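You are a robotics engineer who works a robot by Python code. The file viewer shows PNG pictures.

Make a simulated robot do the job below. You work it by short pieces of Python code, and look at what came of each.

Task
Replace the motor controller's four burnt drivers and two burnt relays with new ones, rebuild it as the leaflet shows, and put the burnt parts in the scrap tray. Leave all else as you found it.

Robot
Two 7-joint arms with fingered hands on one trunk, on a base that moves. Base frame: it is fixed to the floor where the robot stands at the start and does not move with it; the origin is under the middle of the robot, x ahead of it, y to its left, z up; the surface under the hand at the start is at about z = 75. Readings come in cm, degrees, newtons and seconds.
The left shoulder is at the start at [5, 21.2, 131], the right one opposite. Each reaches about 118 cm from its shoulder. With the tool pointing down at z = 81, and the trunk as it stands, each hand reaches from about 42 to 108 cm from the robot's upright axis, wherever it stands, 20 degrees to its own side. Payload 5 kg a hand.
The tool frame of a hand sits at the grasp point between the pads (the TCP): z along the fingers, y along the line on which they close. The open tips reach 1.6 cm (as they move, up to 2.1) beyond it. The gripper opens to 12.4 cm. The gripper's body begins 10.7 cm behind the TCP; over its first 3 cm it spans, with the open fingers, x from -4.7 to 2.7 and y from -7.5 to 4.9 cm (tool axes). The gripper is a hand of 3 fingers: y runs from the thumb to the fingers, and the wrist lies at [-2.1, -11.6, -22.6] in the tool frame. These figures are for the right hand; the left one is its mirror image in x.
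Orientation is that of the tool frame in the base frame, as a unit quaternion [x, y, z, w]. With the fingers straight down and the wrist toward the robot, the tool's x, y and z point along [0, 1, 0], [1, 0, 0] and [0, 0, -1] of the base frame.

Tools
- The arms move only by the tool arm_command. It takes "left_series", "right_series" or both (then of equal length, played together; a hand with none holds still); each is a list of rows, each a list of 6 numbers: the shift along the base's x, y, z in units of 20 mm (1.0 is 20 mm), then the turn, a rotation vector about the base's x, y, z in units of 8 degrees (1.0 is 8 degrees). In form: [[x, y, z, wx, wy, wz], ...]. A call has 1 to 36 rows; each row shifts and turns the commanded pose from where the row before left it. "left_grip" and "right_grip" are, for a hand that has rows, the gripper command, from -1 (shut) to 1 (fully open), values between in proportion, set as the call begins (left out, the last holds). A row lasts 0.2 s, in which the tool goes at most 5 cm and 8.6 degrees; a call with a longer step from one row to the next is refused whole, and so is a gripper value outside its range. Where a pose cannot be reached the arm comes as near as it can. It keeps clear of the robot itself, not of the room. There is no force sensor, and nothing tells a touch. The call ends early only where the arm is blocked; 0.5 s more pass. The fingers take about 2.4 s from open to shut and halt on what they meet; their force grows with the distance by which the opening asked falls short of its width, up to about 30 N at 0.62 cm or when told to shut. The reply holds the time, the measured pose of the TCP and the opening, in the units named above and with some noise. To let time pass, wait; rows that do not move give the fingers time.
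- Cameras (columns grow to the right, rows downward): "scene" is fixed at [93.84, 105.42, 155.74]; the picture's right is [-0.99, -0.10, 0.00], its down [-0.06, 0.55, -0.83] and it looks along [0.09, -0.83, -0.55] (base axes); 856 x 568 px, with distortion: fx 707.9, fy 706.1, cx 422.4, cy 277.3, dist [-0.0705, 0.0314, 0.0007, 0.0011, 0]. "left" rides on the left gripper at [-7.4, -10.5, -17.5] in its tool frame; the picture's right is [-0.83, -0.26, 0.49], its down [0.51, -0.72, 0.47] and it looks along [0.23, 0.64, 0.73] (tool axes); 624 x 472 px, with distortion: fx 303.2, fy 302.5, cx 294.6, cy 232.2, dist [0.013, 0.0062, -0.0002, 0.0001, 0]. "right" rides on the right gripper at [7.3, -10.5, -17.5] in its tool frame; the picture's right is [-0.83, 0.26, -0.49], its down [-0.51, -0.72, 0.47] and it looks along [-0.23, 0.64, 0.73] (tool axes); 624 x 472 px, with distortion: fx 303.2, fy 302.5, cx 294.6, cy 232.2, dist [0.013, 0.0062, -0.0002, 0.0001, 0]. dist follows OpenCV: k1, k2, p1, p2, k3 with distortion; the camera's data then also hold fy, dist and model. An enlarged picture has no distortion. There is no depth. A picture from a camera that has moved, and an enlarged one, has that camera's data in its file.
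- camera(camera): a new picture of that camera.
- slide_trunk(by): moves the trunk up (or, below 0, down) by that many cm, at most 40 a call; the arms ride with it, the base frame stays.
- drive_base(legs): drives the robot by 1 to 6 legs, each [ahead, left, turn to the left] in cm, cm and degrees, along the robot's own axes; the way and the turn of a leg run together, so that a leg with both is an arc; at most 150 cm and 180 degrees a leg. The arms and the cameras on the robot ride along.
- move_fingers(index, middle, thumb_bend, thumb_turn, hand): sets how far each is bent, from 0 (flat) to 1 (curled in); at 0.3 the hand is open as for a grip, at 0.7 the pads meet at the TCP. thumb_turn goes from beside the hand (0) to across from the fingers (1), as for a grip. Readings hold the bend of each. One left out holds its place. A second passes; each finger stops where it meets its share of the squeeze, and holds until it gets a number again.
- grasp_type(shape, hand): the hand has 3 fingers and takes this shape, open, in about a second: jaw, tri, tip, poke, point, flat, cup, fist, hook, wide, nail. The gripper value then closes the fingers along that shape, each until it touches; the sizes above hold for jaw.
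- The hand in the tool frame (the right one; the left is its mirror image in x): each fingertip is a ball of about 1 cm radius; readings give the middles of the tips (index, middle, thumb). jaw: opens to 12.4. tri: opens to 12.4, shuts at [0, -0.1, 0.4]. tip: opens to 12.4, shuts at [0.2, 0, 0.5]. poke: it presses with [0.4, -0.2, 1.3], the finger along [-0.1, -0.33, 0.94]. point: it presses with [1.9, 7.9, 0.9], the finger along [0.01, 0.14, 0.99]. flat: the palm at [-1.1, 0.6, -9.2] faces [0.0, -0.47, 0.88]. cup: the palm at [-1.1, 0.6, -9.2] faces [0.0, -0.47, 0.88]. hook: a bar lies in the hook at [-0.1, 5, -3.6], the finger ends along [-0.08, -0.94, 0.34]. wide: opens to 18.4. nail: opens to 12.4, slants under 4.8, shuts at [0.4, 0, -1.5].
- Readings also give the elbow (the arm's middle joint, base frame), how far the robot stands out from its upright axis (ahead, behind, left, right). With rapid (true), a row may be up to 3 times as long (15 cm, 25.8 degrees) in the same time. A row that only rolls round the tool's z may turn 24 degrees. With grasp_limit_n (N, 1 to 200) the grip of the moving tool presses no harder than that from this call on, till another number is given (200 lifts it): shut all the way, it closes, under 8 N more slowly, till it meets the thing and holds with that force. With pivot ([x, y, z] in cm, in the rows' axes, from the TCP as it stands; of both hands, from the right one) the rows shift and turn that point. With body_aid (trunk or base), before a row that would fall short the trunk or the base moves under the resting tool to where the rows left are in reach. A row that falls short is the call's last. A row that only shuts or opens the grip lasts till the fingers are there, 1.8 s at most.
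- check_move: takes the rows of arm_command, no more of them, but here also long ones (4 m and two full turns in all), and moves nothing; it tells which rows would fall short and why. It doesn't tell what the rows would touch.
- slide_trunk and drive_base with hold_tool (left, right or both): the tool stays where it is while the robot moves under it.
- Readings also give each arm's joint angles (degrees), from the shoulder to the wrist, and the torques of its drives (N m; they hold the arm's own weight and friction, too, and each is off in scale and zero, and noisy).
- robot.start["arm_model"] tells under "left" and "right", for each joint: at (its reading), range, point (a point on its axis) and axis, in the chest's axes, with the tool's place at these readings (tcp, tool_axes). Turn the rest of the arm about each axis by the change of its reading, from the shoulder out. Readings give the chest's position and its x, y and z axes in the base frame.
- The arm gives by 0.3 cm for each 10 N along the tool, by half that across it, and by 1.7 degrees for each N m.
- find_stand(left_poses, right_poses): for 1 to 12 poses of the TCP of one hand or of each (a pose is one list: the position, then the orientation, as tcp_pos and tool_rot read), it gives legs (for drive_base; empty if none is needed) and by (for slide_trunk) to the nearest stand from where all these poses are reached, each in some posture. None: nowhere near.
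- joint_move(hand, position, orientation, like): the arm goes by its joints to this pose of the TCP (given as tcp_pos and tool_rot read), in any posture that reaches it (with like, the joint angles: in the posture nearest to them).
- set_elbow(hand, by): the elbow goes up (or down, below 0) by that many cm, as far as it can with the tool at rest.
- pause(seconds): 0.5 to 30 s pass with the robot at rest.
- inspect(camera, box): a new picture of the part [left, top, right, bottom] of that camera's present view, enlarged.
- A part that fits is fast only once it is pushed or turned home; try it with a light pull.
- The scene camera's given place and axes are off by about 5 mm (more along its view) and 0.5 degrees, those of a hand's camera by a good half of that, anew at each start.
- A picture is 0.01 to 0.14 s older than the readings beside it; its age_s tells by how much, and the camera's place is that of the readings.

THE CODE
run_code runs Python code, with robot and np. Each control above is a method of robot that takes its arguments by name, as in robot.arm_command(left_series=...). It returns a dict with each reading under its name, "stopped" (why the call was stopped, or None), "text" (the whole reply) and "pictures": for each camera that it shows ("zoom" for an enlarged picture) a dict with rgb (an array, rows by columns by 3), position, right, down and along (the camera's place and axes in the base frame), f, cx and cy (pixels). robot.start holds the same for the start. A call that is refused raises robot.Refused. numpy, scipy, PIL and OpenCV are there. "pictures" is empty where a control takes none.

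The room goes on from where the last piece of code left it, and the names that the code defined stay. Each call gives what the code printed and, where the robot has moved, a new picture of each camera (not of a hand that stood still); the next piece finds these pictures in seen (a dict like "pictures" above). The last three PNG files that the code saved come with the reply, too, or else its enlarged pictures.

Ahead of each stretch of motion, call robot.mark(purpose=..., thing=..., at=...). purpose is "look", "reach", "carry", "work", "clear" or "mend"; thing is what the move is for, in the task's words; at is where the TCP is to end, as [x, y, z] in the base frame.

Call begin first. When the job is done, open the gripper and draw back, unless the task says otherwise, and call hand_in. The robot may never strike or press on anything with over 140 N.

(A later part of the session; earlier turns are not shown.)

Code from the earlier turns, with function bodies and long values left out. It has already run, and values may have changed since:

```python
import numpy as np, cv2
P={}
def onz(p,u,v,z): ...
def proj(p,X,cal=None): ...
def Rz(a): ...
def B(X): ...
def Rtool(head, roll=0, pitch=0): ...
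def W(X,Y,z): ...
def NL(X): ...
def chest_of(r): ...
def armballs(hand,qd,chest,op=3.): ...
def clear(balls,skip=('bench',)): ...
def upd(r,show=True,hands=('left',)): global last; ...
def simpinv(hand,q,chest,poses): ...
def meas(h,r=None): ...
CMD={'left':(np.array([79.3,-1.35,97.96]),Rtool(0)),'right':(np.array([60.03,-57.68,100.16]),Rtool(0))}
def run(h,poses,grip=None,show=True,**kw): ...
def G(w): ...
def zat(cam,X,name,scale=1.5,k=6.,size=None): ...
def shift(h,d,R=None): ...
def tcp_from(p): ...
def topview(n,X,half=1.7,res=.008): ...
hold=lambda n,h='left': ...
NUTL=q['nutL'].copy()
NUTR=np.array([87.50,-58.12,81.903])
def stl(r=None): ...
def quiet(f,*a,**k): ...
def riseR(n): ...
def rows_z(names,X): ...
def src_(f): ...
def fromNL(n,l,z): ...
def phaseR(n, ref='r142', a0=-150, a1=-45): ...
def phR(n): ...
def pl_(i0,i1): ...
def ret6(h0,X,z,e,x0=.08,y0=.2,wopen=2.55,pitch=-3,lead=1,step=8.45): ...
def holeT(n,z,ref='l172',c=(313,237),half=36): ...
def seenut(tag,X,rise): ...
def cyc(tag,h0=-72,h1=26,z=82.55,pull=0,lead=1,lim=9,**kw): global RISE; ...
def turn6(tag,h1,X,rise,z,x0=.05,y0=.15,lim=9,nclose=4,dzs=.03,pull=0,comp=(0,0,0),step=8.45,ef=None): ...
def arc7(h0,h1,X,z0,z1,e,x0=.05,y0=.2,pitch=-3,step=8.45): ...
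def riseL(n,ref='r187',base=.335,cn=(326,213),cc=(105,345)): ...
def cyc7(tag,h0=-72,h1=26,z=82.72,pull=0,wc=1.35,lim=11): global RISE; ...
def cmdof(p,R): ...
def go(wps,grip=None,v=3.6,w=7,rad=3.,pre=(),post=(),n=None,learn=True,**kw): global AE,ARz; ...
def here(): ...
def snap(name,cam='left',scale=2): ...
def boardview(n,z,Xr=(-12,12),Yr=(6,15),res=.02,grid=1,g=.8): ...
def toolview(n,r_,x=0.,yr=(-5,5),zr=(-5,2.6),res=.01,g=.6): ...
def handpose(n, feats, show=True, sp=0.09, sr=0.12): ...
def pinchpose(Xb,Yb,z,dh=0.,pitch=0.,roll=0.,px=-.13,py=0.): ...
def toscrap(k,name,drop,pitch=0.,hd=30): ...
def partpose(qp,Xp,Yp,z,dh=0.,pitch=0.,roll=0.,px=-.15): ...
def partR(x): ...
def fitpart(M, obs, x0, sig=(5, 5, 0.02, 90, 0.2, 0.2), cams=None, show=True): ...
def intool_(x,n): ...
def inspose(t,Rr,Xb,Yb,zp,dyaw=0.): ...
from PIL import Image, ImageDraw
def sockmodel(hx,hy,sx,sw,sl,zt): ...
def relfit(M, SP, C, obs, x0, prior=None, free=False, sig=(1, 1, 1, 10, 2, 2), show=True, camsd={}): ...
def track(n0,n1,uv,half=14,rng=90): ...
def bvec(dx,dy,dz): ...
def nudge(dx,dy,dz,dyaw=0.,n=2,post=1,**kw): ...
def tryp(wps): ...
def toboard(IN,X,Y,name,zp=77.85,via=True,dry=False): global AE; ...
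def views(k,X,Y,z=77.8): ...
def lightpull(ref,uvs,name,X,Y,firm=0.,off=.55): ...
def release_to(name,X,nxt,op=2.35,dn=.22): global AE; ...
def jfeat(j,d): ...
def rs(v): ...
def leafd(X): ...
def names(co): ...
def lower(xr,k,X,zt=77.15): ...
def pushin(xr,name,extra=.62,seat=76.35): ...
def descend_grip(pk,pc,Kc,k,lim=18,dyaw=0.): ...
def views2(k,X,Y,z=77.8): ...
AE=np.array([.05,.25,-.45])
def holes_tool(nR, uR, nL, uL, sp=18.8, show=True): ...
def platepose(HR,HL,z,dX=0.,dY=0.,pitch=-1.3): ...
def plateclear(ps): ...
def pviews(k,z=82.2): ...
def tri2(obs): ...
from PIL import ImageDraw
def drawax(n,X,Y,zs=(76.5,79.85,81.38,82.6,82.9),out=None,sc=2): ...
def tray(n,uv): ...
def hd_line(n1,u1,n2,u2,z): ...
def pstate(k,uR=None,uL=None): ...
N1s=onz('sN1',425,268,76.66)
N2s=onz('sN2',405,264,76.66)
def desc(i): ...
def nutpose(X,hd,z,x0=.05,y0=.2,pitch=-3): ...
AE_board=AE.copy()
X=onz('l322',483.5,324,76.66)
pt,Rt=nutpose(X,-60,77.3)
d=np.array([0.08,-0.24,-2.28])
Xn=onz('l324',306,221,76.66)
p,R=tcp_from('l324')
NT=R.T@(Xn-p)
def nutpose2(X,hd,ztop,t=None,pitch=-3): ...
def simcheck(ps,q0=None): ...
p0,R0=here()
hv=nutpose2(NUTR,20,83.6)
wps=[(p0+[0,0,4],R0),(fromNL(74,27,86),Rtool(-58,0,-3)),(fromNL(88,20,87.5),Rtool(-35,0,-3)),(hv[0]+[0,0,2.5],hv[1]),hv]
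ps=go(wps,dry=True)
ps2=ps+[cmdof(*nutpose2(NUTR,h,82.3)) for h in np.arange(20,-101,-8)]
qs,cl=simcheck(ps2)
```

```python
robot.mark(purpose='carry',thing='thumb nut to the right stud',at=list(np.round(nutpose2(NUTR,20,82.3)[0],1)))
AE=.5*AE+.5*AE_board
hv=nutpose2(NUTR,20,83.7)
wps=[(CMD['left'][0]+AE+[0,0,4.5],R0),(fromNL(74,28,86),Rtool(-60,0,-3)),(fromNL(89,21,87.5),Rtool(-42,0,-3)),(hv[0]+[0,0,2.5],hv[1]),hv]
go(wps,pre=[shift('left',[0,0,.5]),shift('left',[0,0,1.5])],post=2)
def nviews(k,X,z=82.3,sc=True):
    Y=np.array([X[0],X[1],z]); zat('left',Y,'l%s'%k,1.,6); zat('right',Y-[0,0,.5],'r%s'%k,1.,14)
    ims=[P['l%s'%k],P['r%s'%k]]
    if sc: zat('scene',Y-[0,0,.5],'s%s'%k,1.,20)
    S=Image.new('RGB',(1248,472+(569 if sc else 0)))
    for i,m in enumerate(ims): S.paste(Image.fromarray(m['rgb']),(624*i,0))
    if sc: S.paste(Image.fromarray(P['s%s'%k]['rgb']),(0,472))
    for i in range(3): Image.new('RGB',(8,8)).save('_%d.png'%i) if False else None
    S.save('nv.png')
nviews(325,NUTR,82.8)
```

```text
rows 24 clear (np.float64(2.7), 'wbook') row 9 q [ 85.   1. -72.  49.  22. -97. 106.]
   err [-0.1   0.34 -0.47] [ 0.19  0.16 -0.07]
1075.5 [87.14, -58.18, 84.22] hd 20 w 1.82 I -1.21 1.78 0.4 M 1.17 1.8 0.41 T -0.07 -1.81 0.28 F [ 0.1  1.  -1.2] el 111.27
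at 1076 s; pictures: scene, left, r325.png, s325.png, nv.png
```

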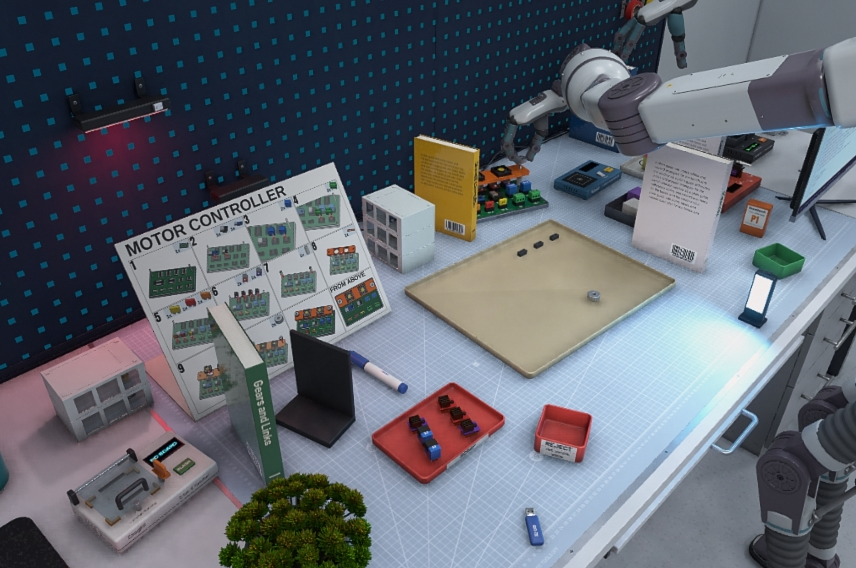

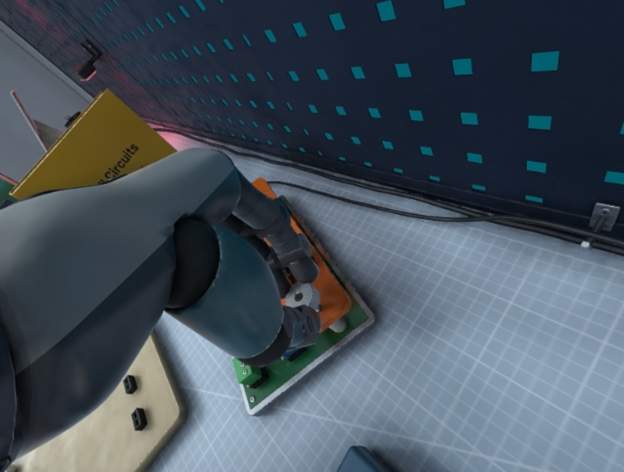

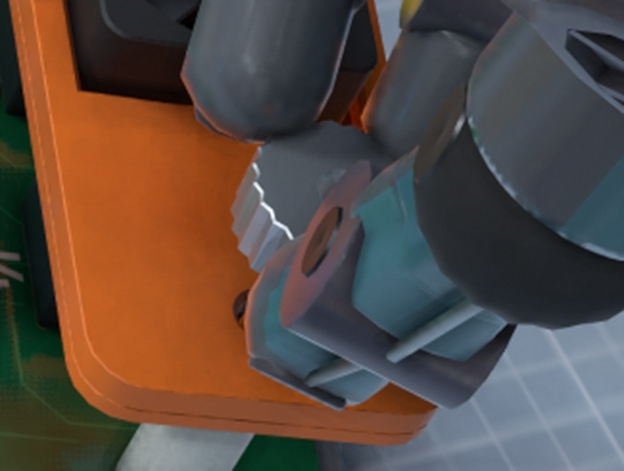

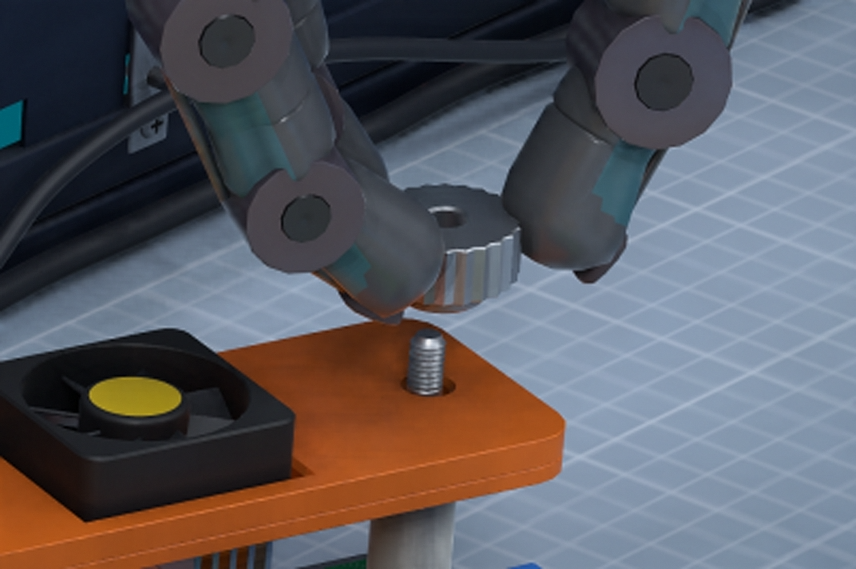

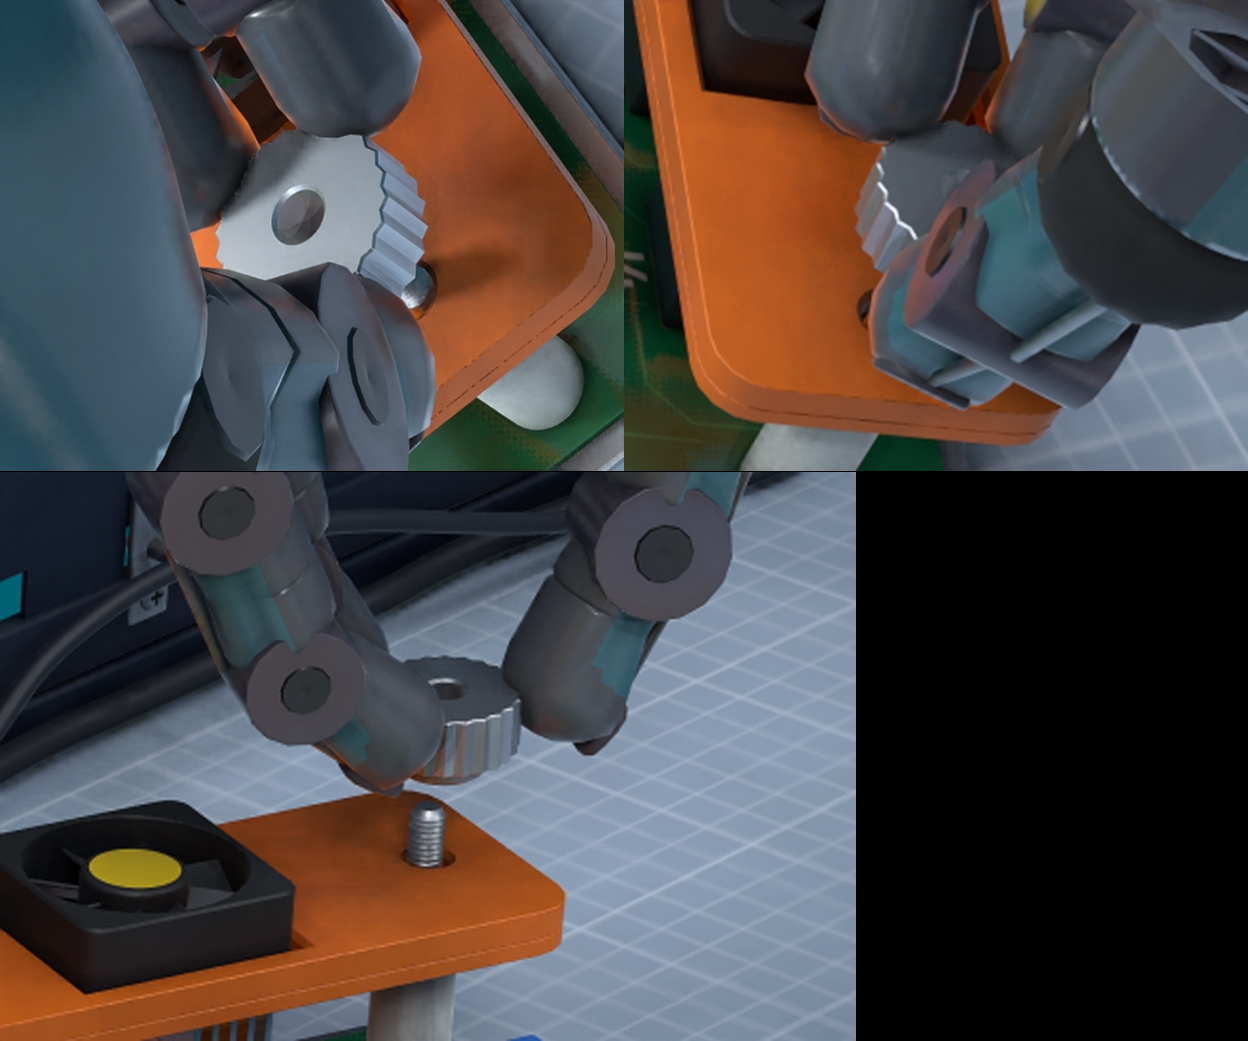

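```python
a=tri2([('l325',(298,215)),('s325',(443,217))]); print('nut',B(a))
a2=tri2([('r325',(338,186)),('s325',(443,217))]); print('nut r+s',B(a2))
print('stud scene',B(onz('s325',428,333,81.38)),'proj',proj('s325',[W(9.4,10.5,81.38),W(9.4,10.5,80.44),W(9.4,10.5,83.5)]))
print('left proj',proj('l325',[W(9.4,10.5,81.38),W(9.4,10.5,80.44)]))
p,R=tcp_from('l325'); print('by tool',B(p+R@NT),'ray in tool',tray('l325',(298,215))[0]+tray('l325',(298,215))[1]*(NT[2]-tray('l325',(298,215))[0][2])/tray('l325',(298,215))[1][2])
print('reading',B(meas('left')[0]+meas('left')[1]@NT))
zat('left',W(9.4,10.5,81.5),'l325z',2.,9)
def topv(n,z,half=3.,res=.006):
    return topview(n,W(9.4,10.5,z),half,res)
im=Image.fromarray(topv('l325',80.44)); d=ImageDraw.Draw(im); c=im.width/2; d.ellipse([c-.5/.006,c-.5/.006,c+.5/.006,c+.5/.006],outline=(0,255,0)); d.ellipse([c-.3/.006,c-.3/.006,c+.3/.006,c+.3/.006],outline=(0,255,255)); im.save('tv.png')
```

```text
nut [ 9.637 10.681 83.445]
nut r+s [ 9.486 10.404 83.566]
stud scene [ 9.432 10.554 81.38 ] proj [[428.059 334.589]
 [423.773 386.974]
 [437.818 215.3  ]]
left proj [[366.207 273.137]
 [399.547 297.029]]
by tool [ 9.463 10.618 83.491] ray in tool [0.007 0.246 0.686]
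reading [ 9.55  10.389 83.551]
at 1076 s; pictures: l325z.png, tv.png
```

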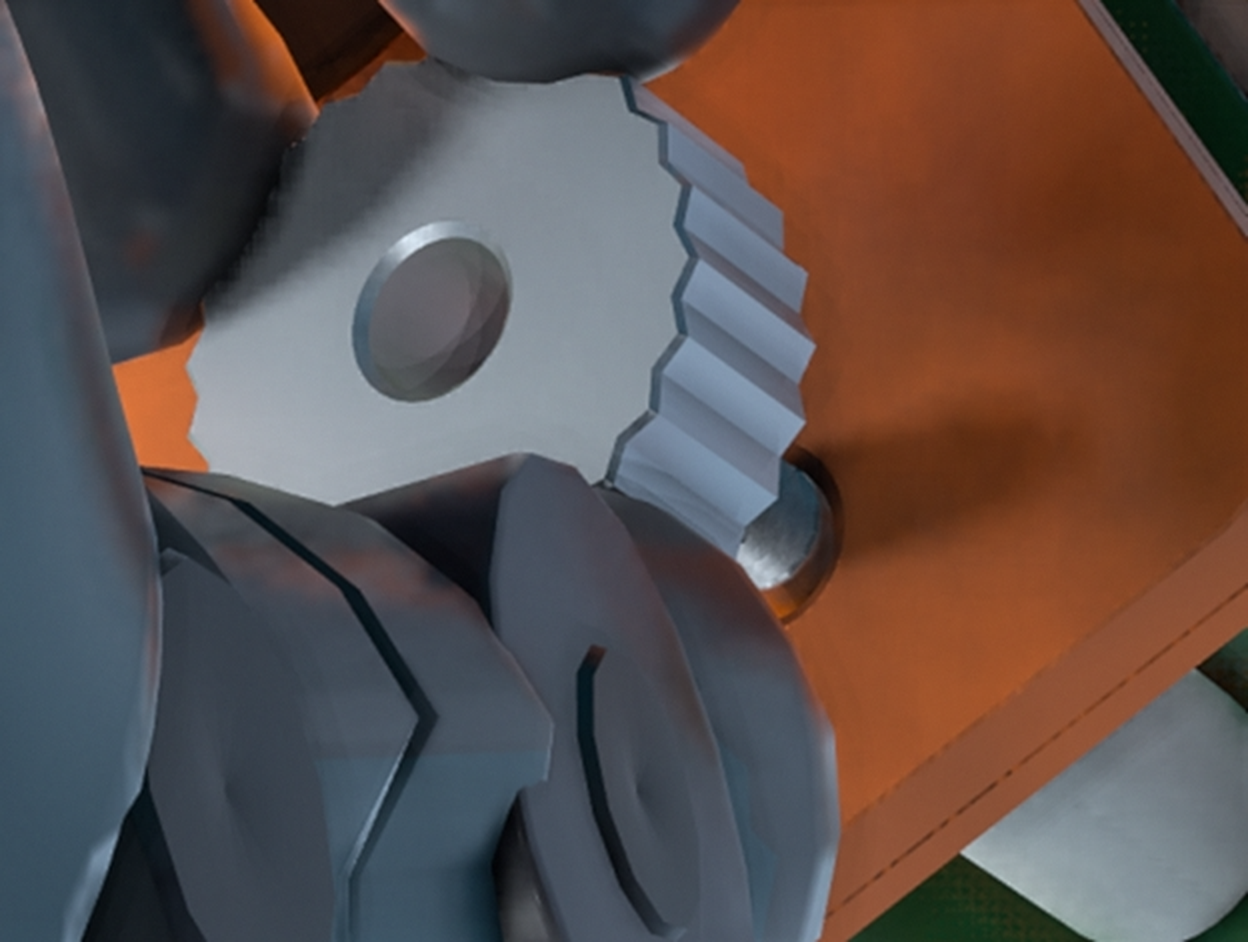

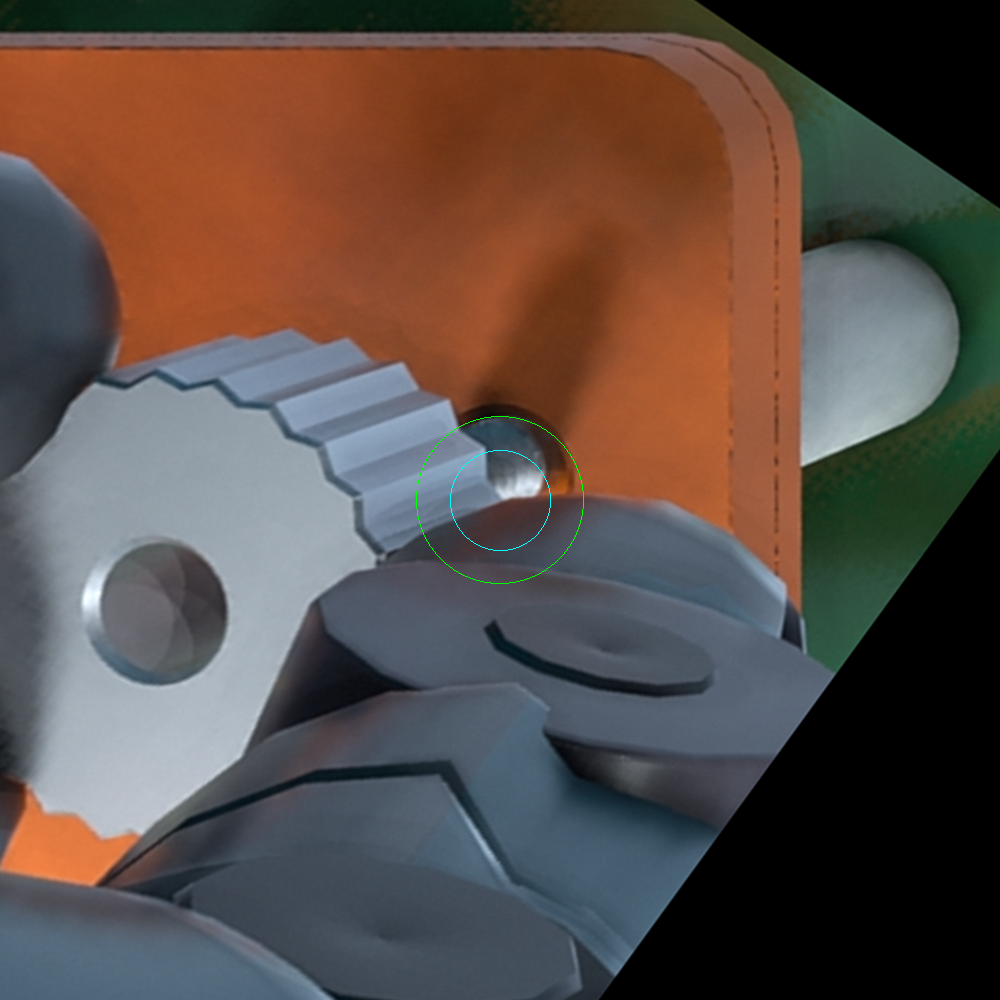

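```python
nudge(-0.12,0.03,-0.55,n=2,post=1)
nviews(326,NUTR,82.8)
def topimg(n,X,z,half=2.5,res=.006,rs=(.3,.5)):
    im=Image.fromarray(topview(n,np.array([X[0],X[1],z]),half,res)); d=ImageDraw.Draw(im); c=im.width/2
    for r_ in rs: d.ellipse([c-r_/res,c-r_/res,c+r_/res,c+r_/res],outline=(0,255,0))
    return im
print(proj('s326',[W(9.4,10.5,81.38),W(9.4,10.5,82.9)]),proj('r326',[W(9.4,10.5,81.38),W(9.4,10.5,82.9)]))
topimg('l326',NUTR,80.44,3).save('tv.png')
```

```text
1076.2 [87.22, -58.15, 83.8] hd 20 w 1.82 I -1.21 1.78 0.4 M 1.17 1.8 0.41 T -0.07 -1.81 0.28 F [-0.1  0.8 -0.9] el 111.22
[[428.059 334.589]
 [435.043 249.224]] [[288.641 274.125]
 [328.914 208.28 ]]
at 1076 s; pictures: scene, left, s326.png, nv.png, tv.png
```

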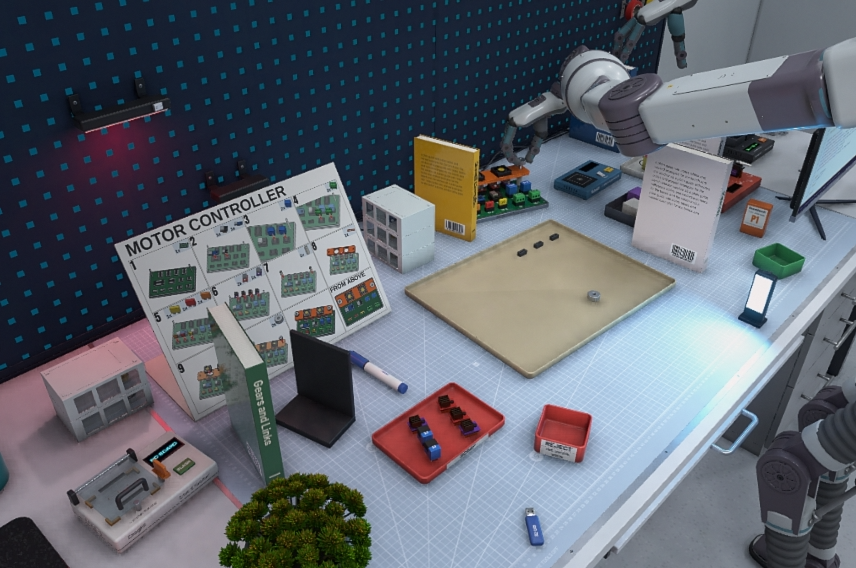

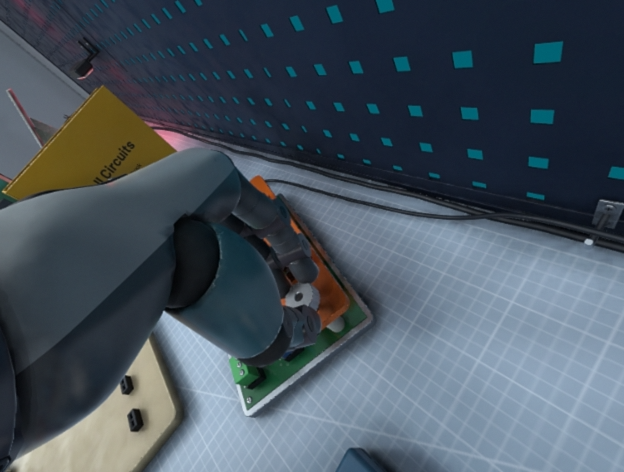

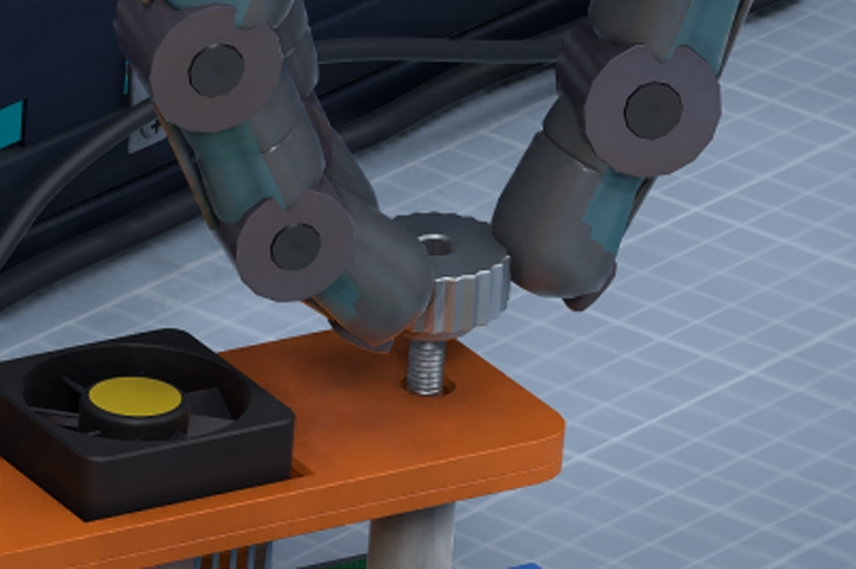

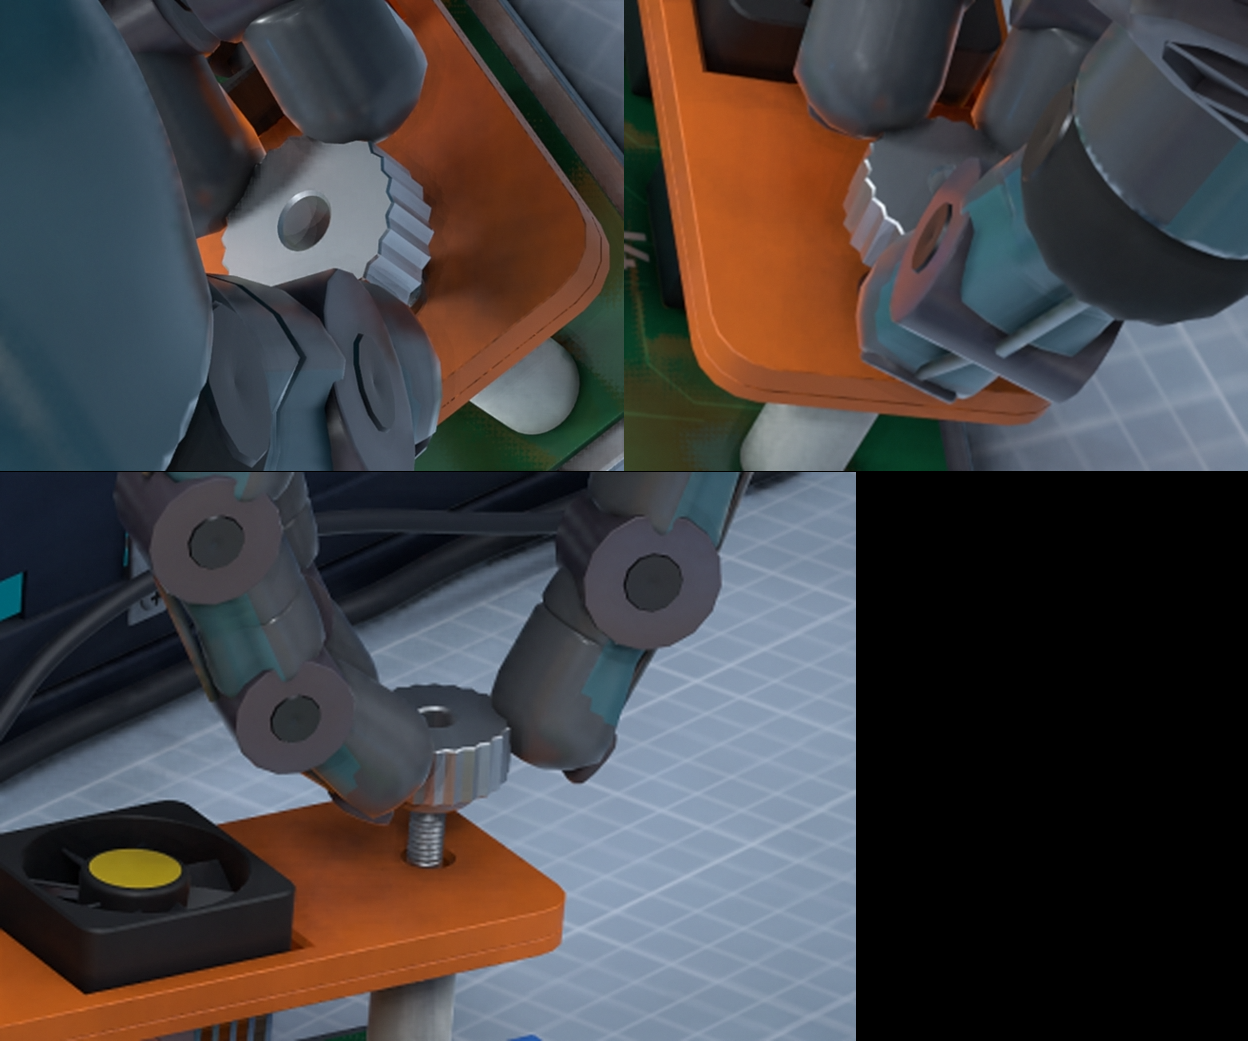

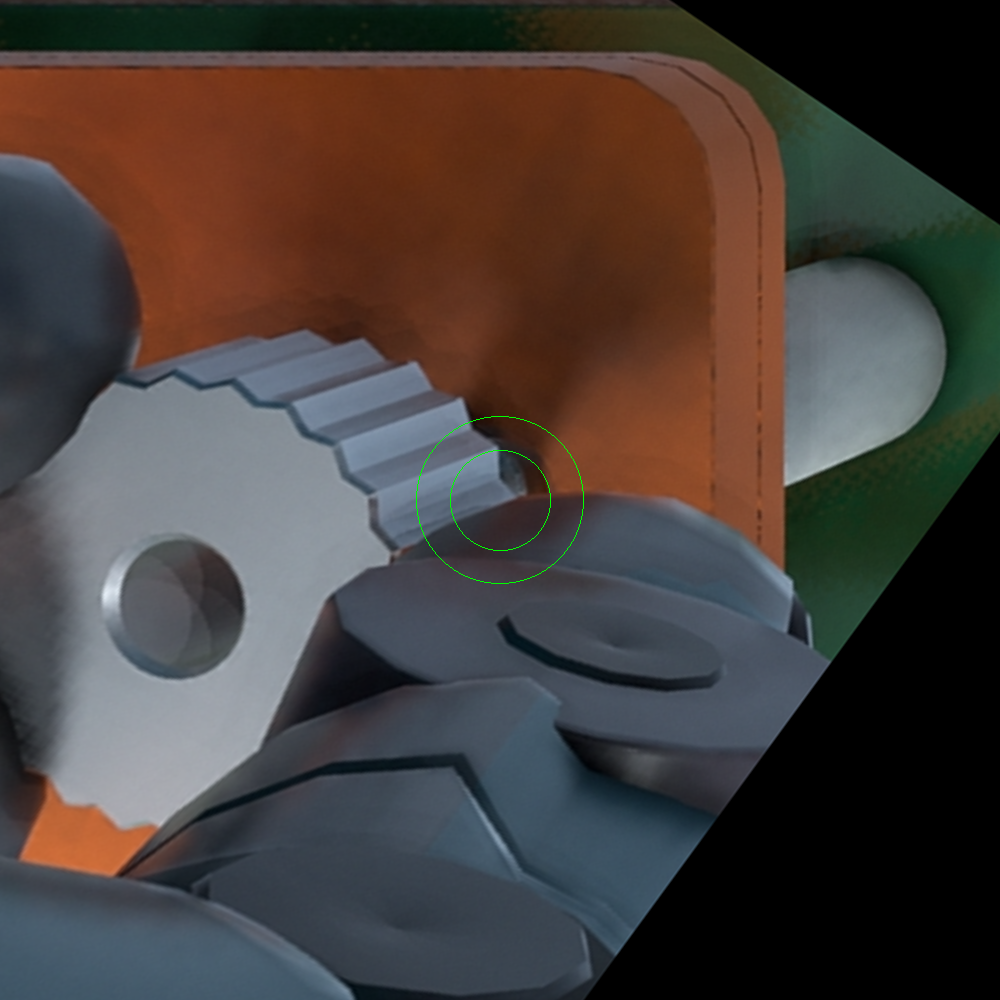

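```python
NT=np.array([0.01,0.25,0.686]); p,R=tcp_from('l326'); print('nut',B(p+R@NT),'stud 9.25 10.535', B(onz('l326',304,221,(p+R@NT)[2])))
print(B(tri2([('r326',(325,184)),('s326',(432,245))])))
print(np.round(proj('r326',[W(9.4,10.5,80.44)]),1), np.round(proj('r325',[W(9.4,10.5,80.44)]),1))
```

```text
nut [ 9.361 10.563 83.089] stud 9.25 10.535 [ 9.367 10.565 83.089]
[ 9.233 10.346 83.185]
[[264.5 313.6]] [[262.8 315. ]]
at 1076 s; pictures: none, as the robot has not moved
```

```python
nudge(0,0,-0.72,n=3,post=1)
nviews(327,NUTR,82.8)
print(proj('s327',[W(9.4,10.5,81.9),W(9.4,10.5,82.3)]))
for n,uv in(('l326',(304,221)),):
    o,d=tray(n,uv); print(o+d*(.686-o[2])/d[2])
```

```text
1077.3 [87.37, -58.12, 83.01] hd 20 w 1.86 I -1.21 1.78 0.4 M 1.17 1.8 0.41 T -0.07 -1.81 0.28 F [ 0.1  0.8 -1.2] el 110.72
[[430.44  305.477]
 [432.278 283.018]]
[0.007 0.245 0.686]
at 1077 s; pictures: scene, left, r327.png, s327.png, nv.png
```

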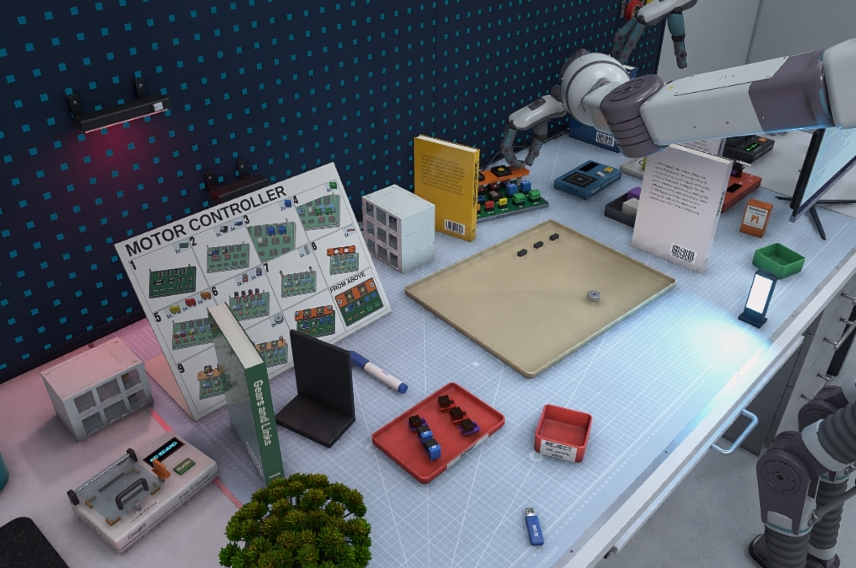

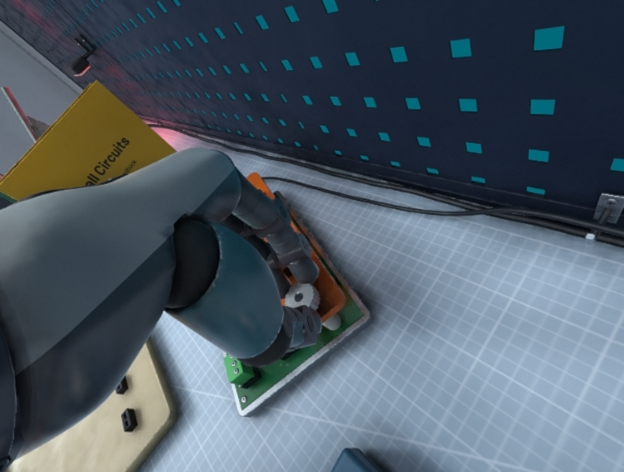

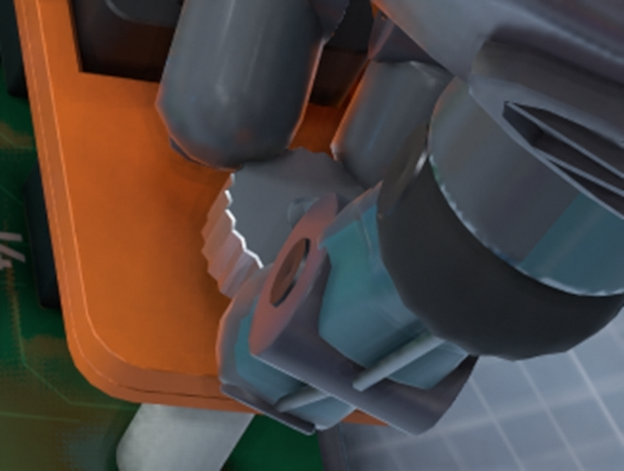

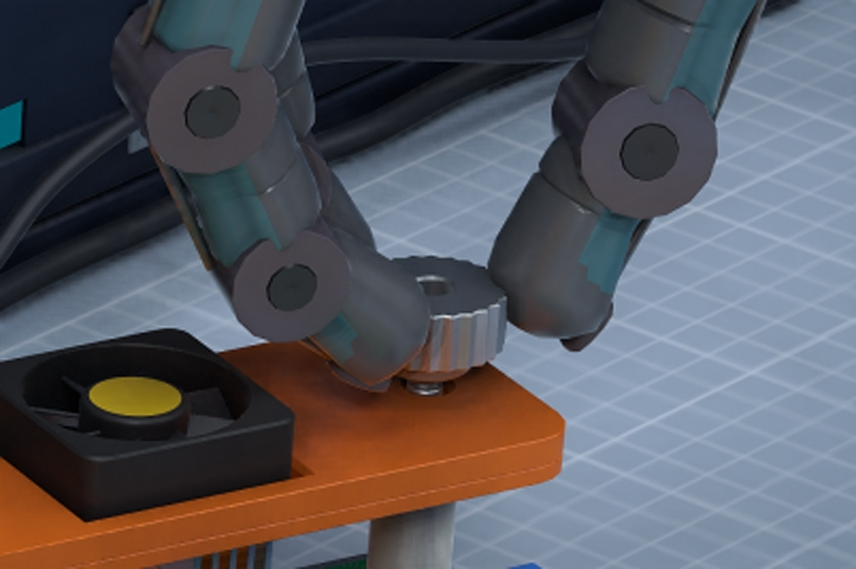

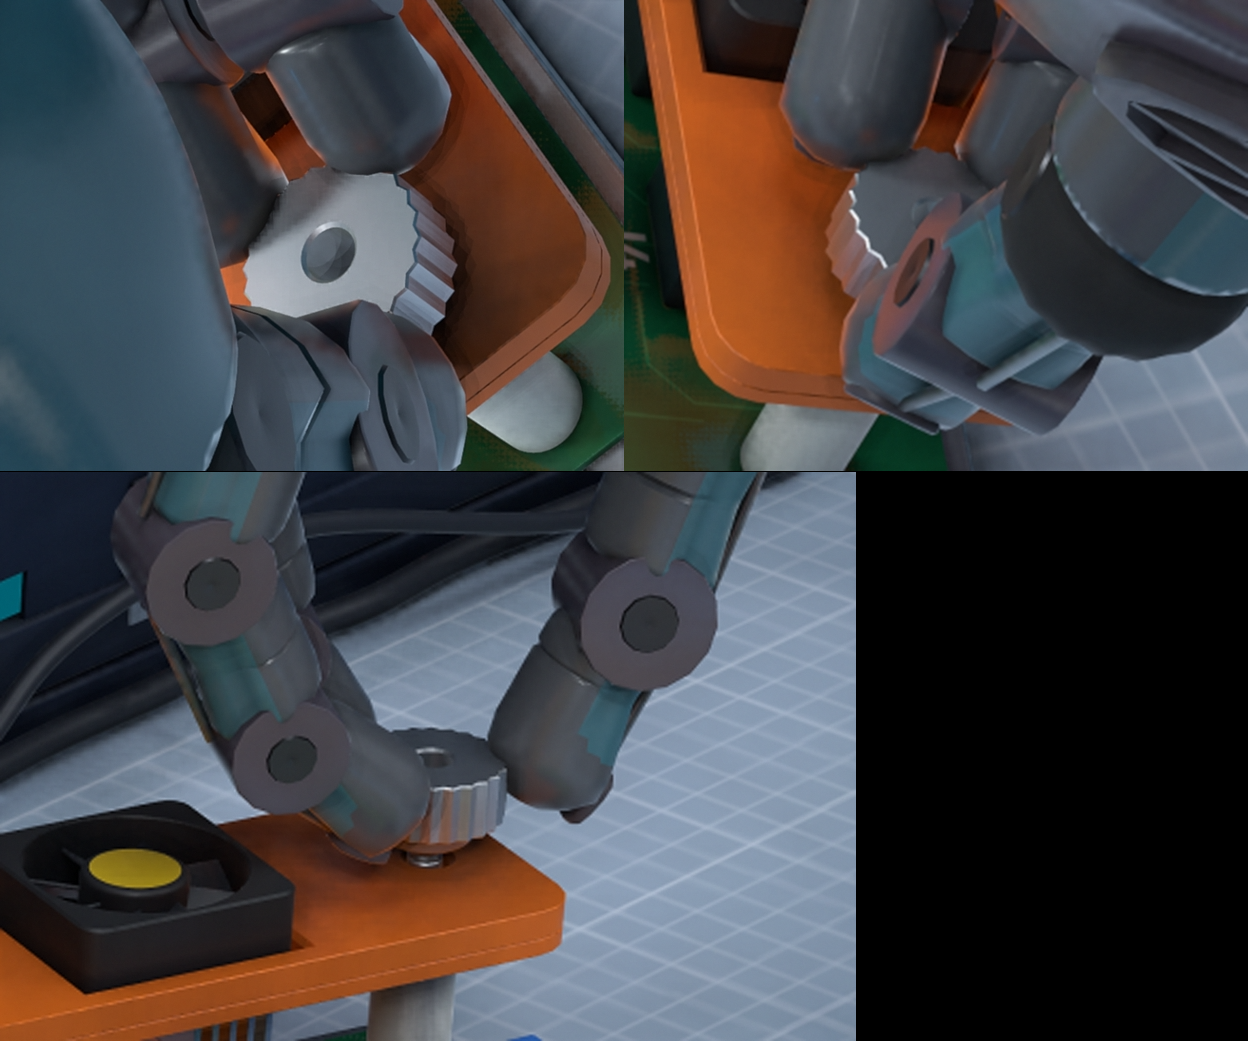

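```python
robot.mark(purpose='work',thing='right thumb nut',at=list(np.round(nutpose2(NUTR,-100,82.1)[0],1)))
def turn(da,dz=0.,t=None,comp=(0,0,0),step=8.45,base=None):
    p0,R0=base or CMD['left']; t=NT if t is None else t; piv=p0+R0@t; n=int(np.ceil(abs(da)/step-1e-6))
    return [(piv+Rz(da*f)@(p0-piv)+f*(np.array(comp,float)+[0,0,dz]),Rz(da*f)@R0) for f in np.arange(1,n+1)/n]
def errs(): return np.round(meas('left')[0]-CMD['left'][0],2)
print(errs())
b=shift('left',[0,0,-.15]); r=quiet(run,'left',[b]+turn(-59,-.02,base=b),show=False); stl(); print(errs(),r['stopped'])
nviews(328,NUTR,82.8)
```

```text
[ 0.01  0.36 -0.41]
1079.3 [87.4, -57.85, 83.01] hd -39 w 1.65 I -1.21 1.75 0.5 M 1.19 1.73 0.56 T -0.08 -1.8 0.29 F [-0.  -0.5  4.1] el 110.93
[ 0.    0.36 -0.24] None
at 1079 s; pictures: scene, left, r328.png, s328.png, nv.png
```

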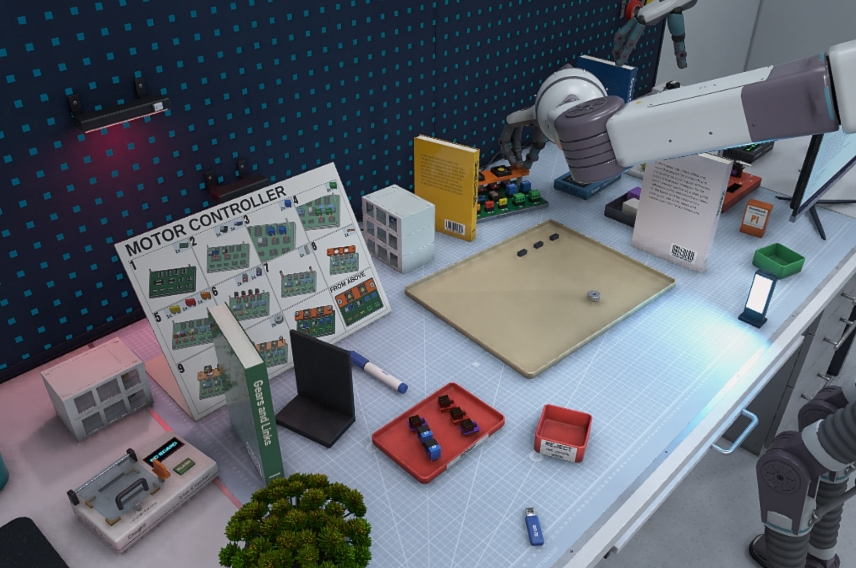

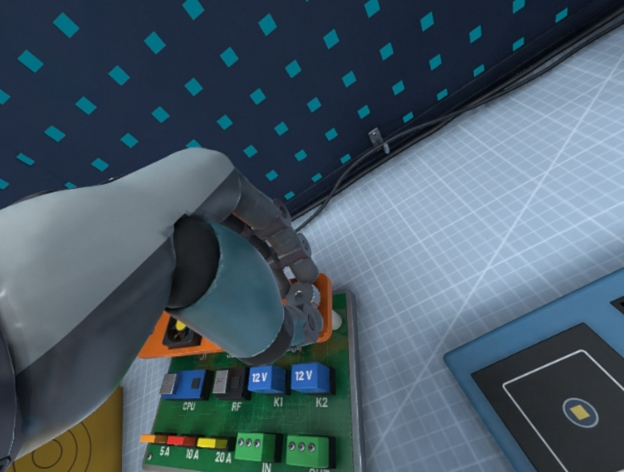

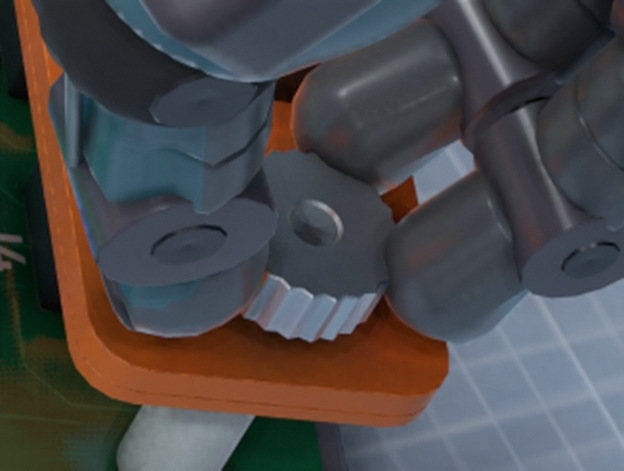

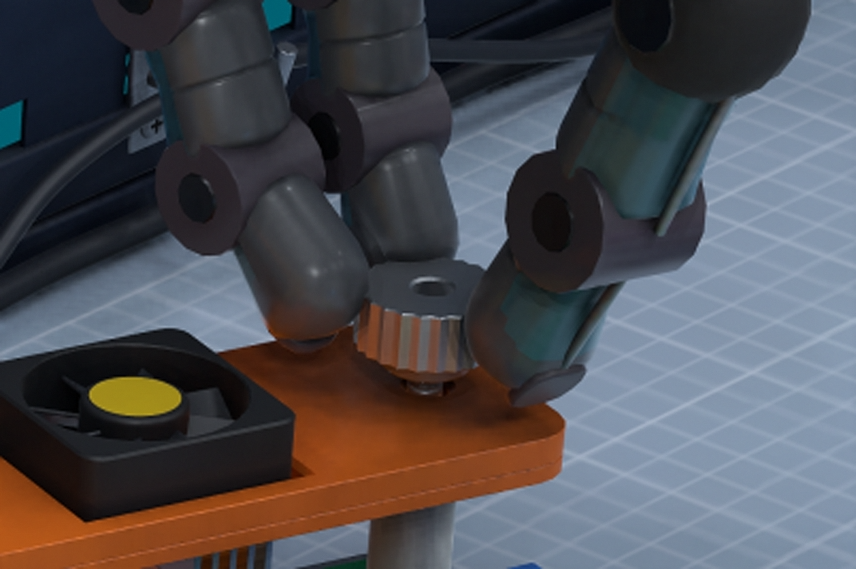

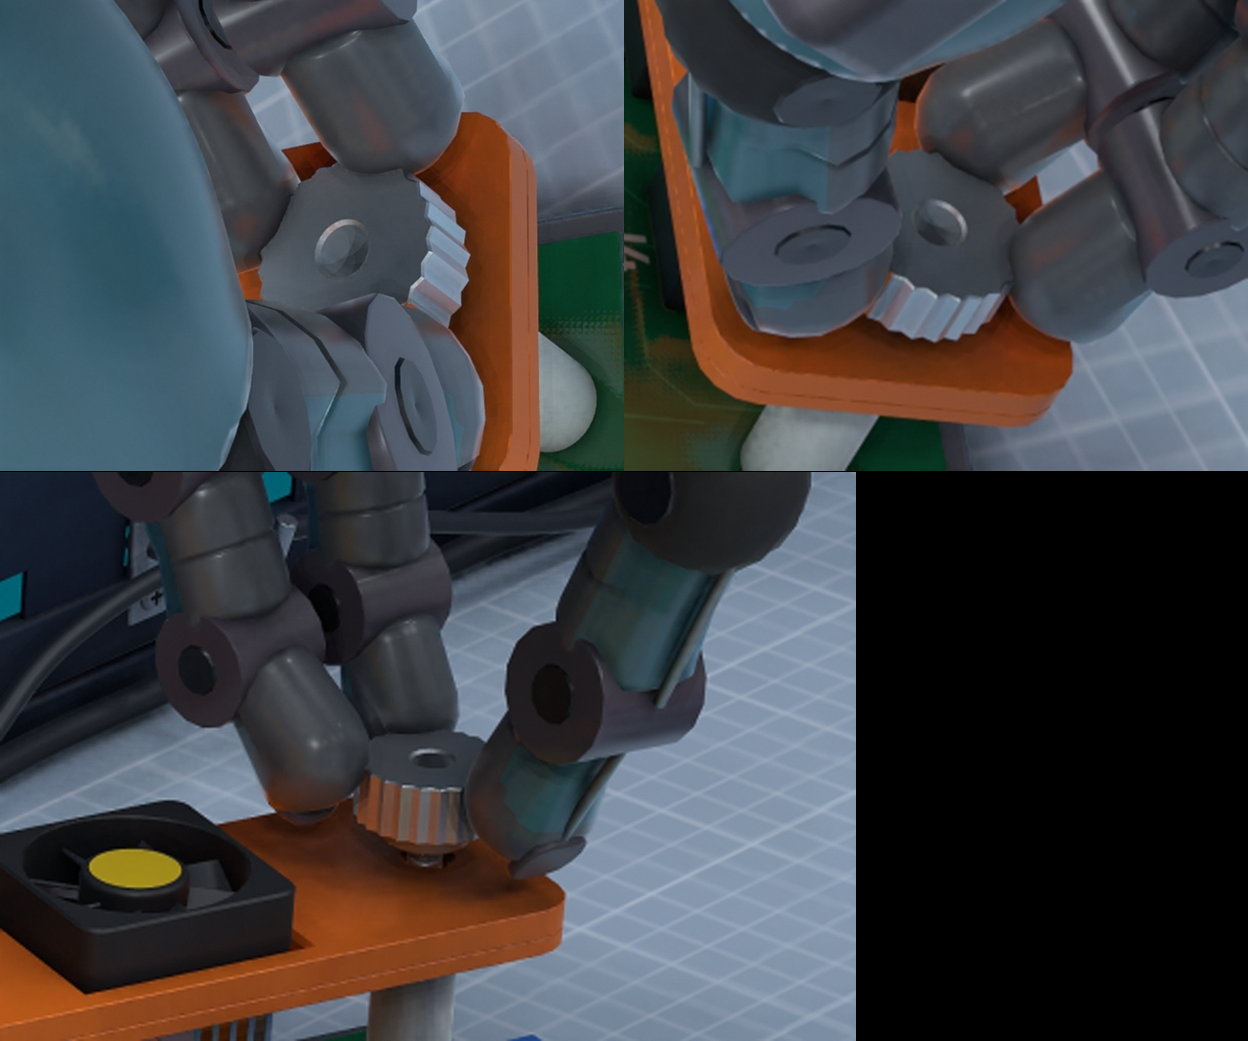

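```python
r=quiet(run,'left',turn(-59,0.0),show=False); stl(); print(errs(),r['stopped'])
nviews(329,NUTR,82.8)
```

```text
1081.4 [87.66, -57.82, 83.01] hd -98 w 1.63 I -1.37 1.88 0.56 M 1.15 1.83 0.49 T -0.14 -1.68 0.33 F [-1.9 -2.6  2.2] el 112.8
[ 0.    0.27 -0.24] None
at 1081 s; pictures: scene, left, r329.png, s329.png, nv.png
```

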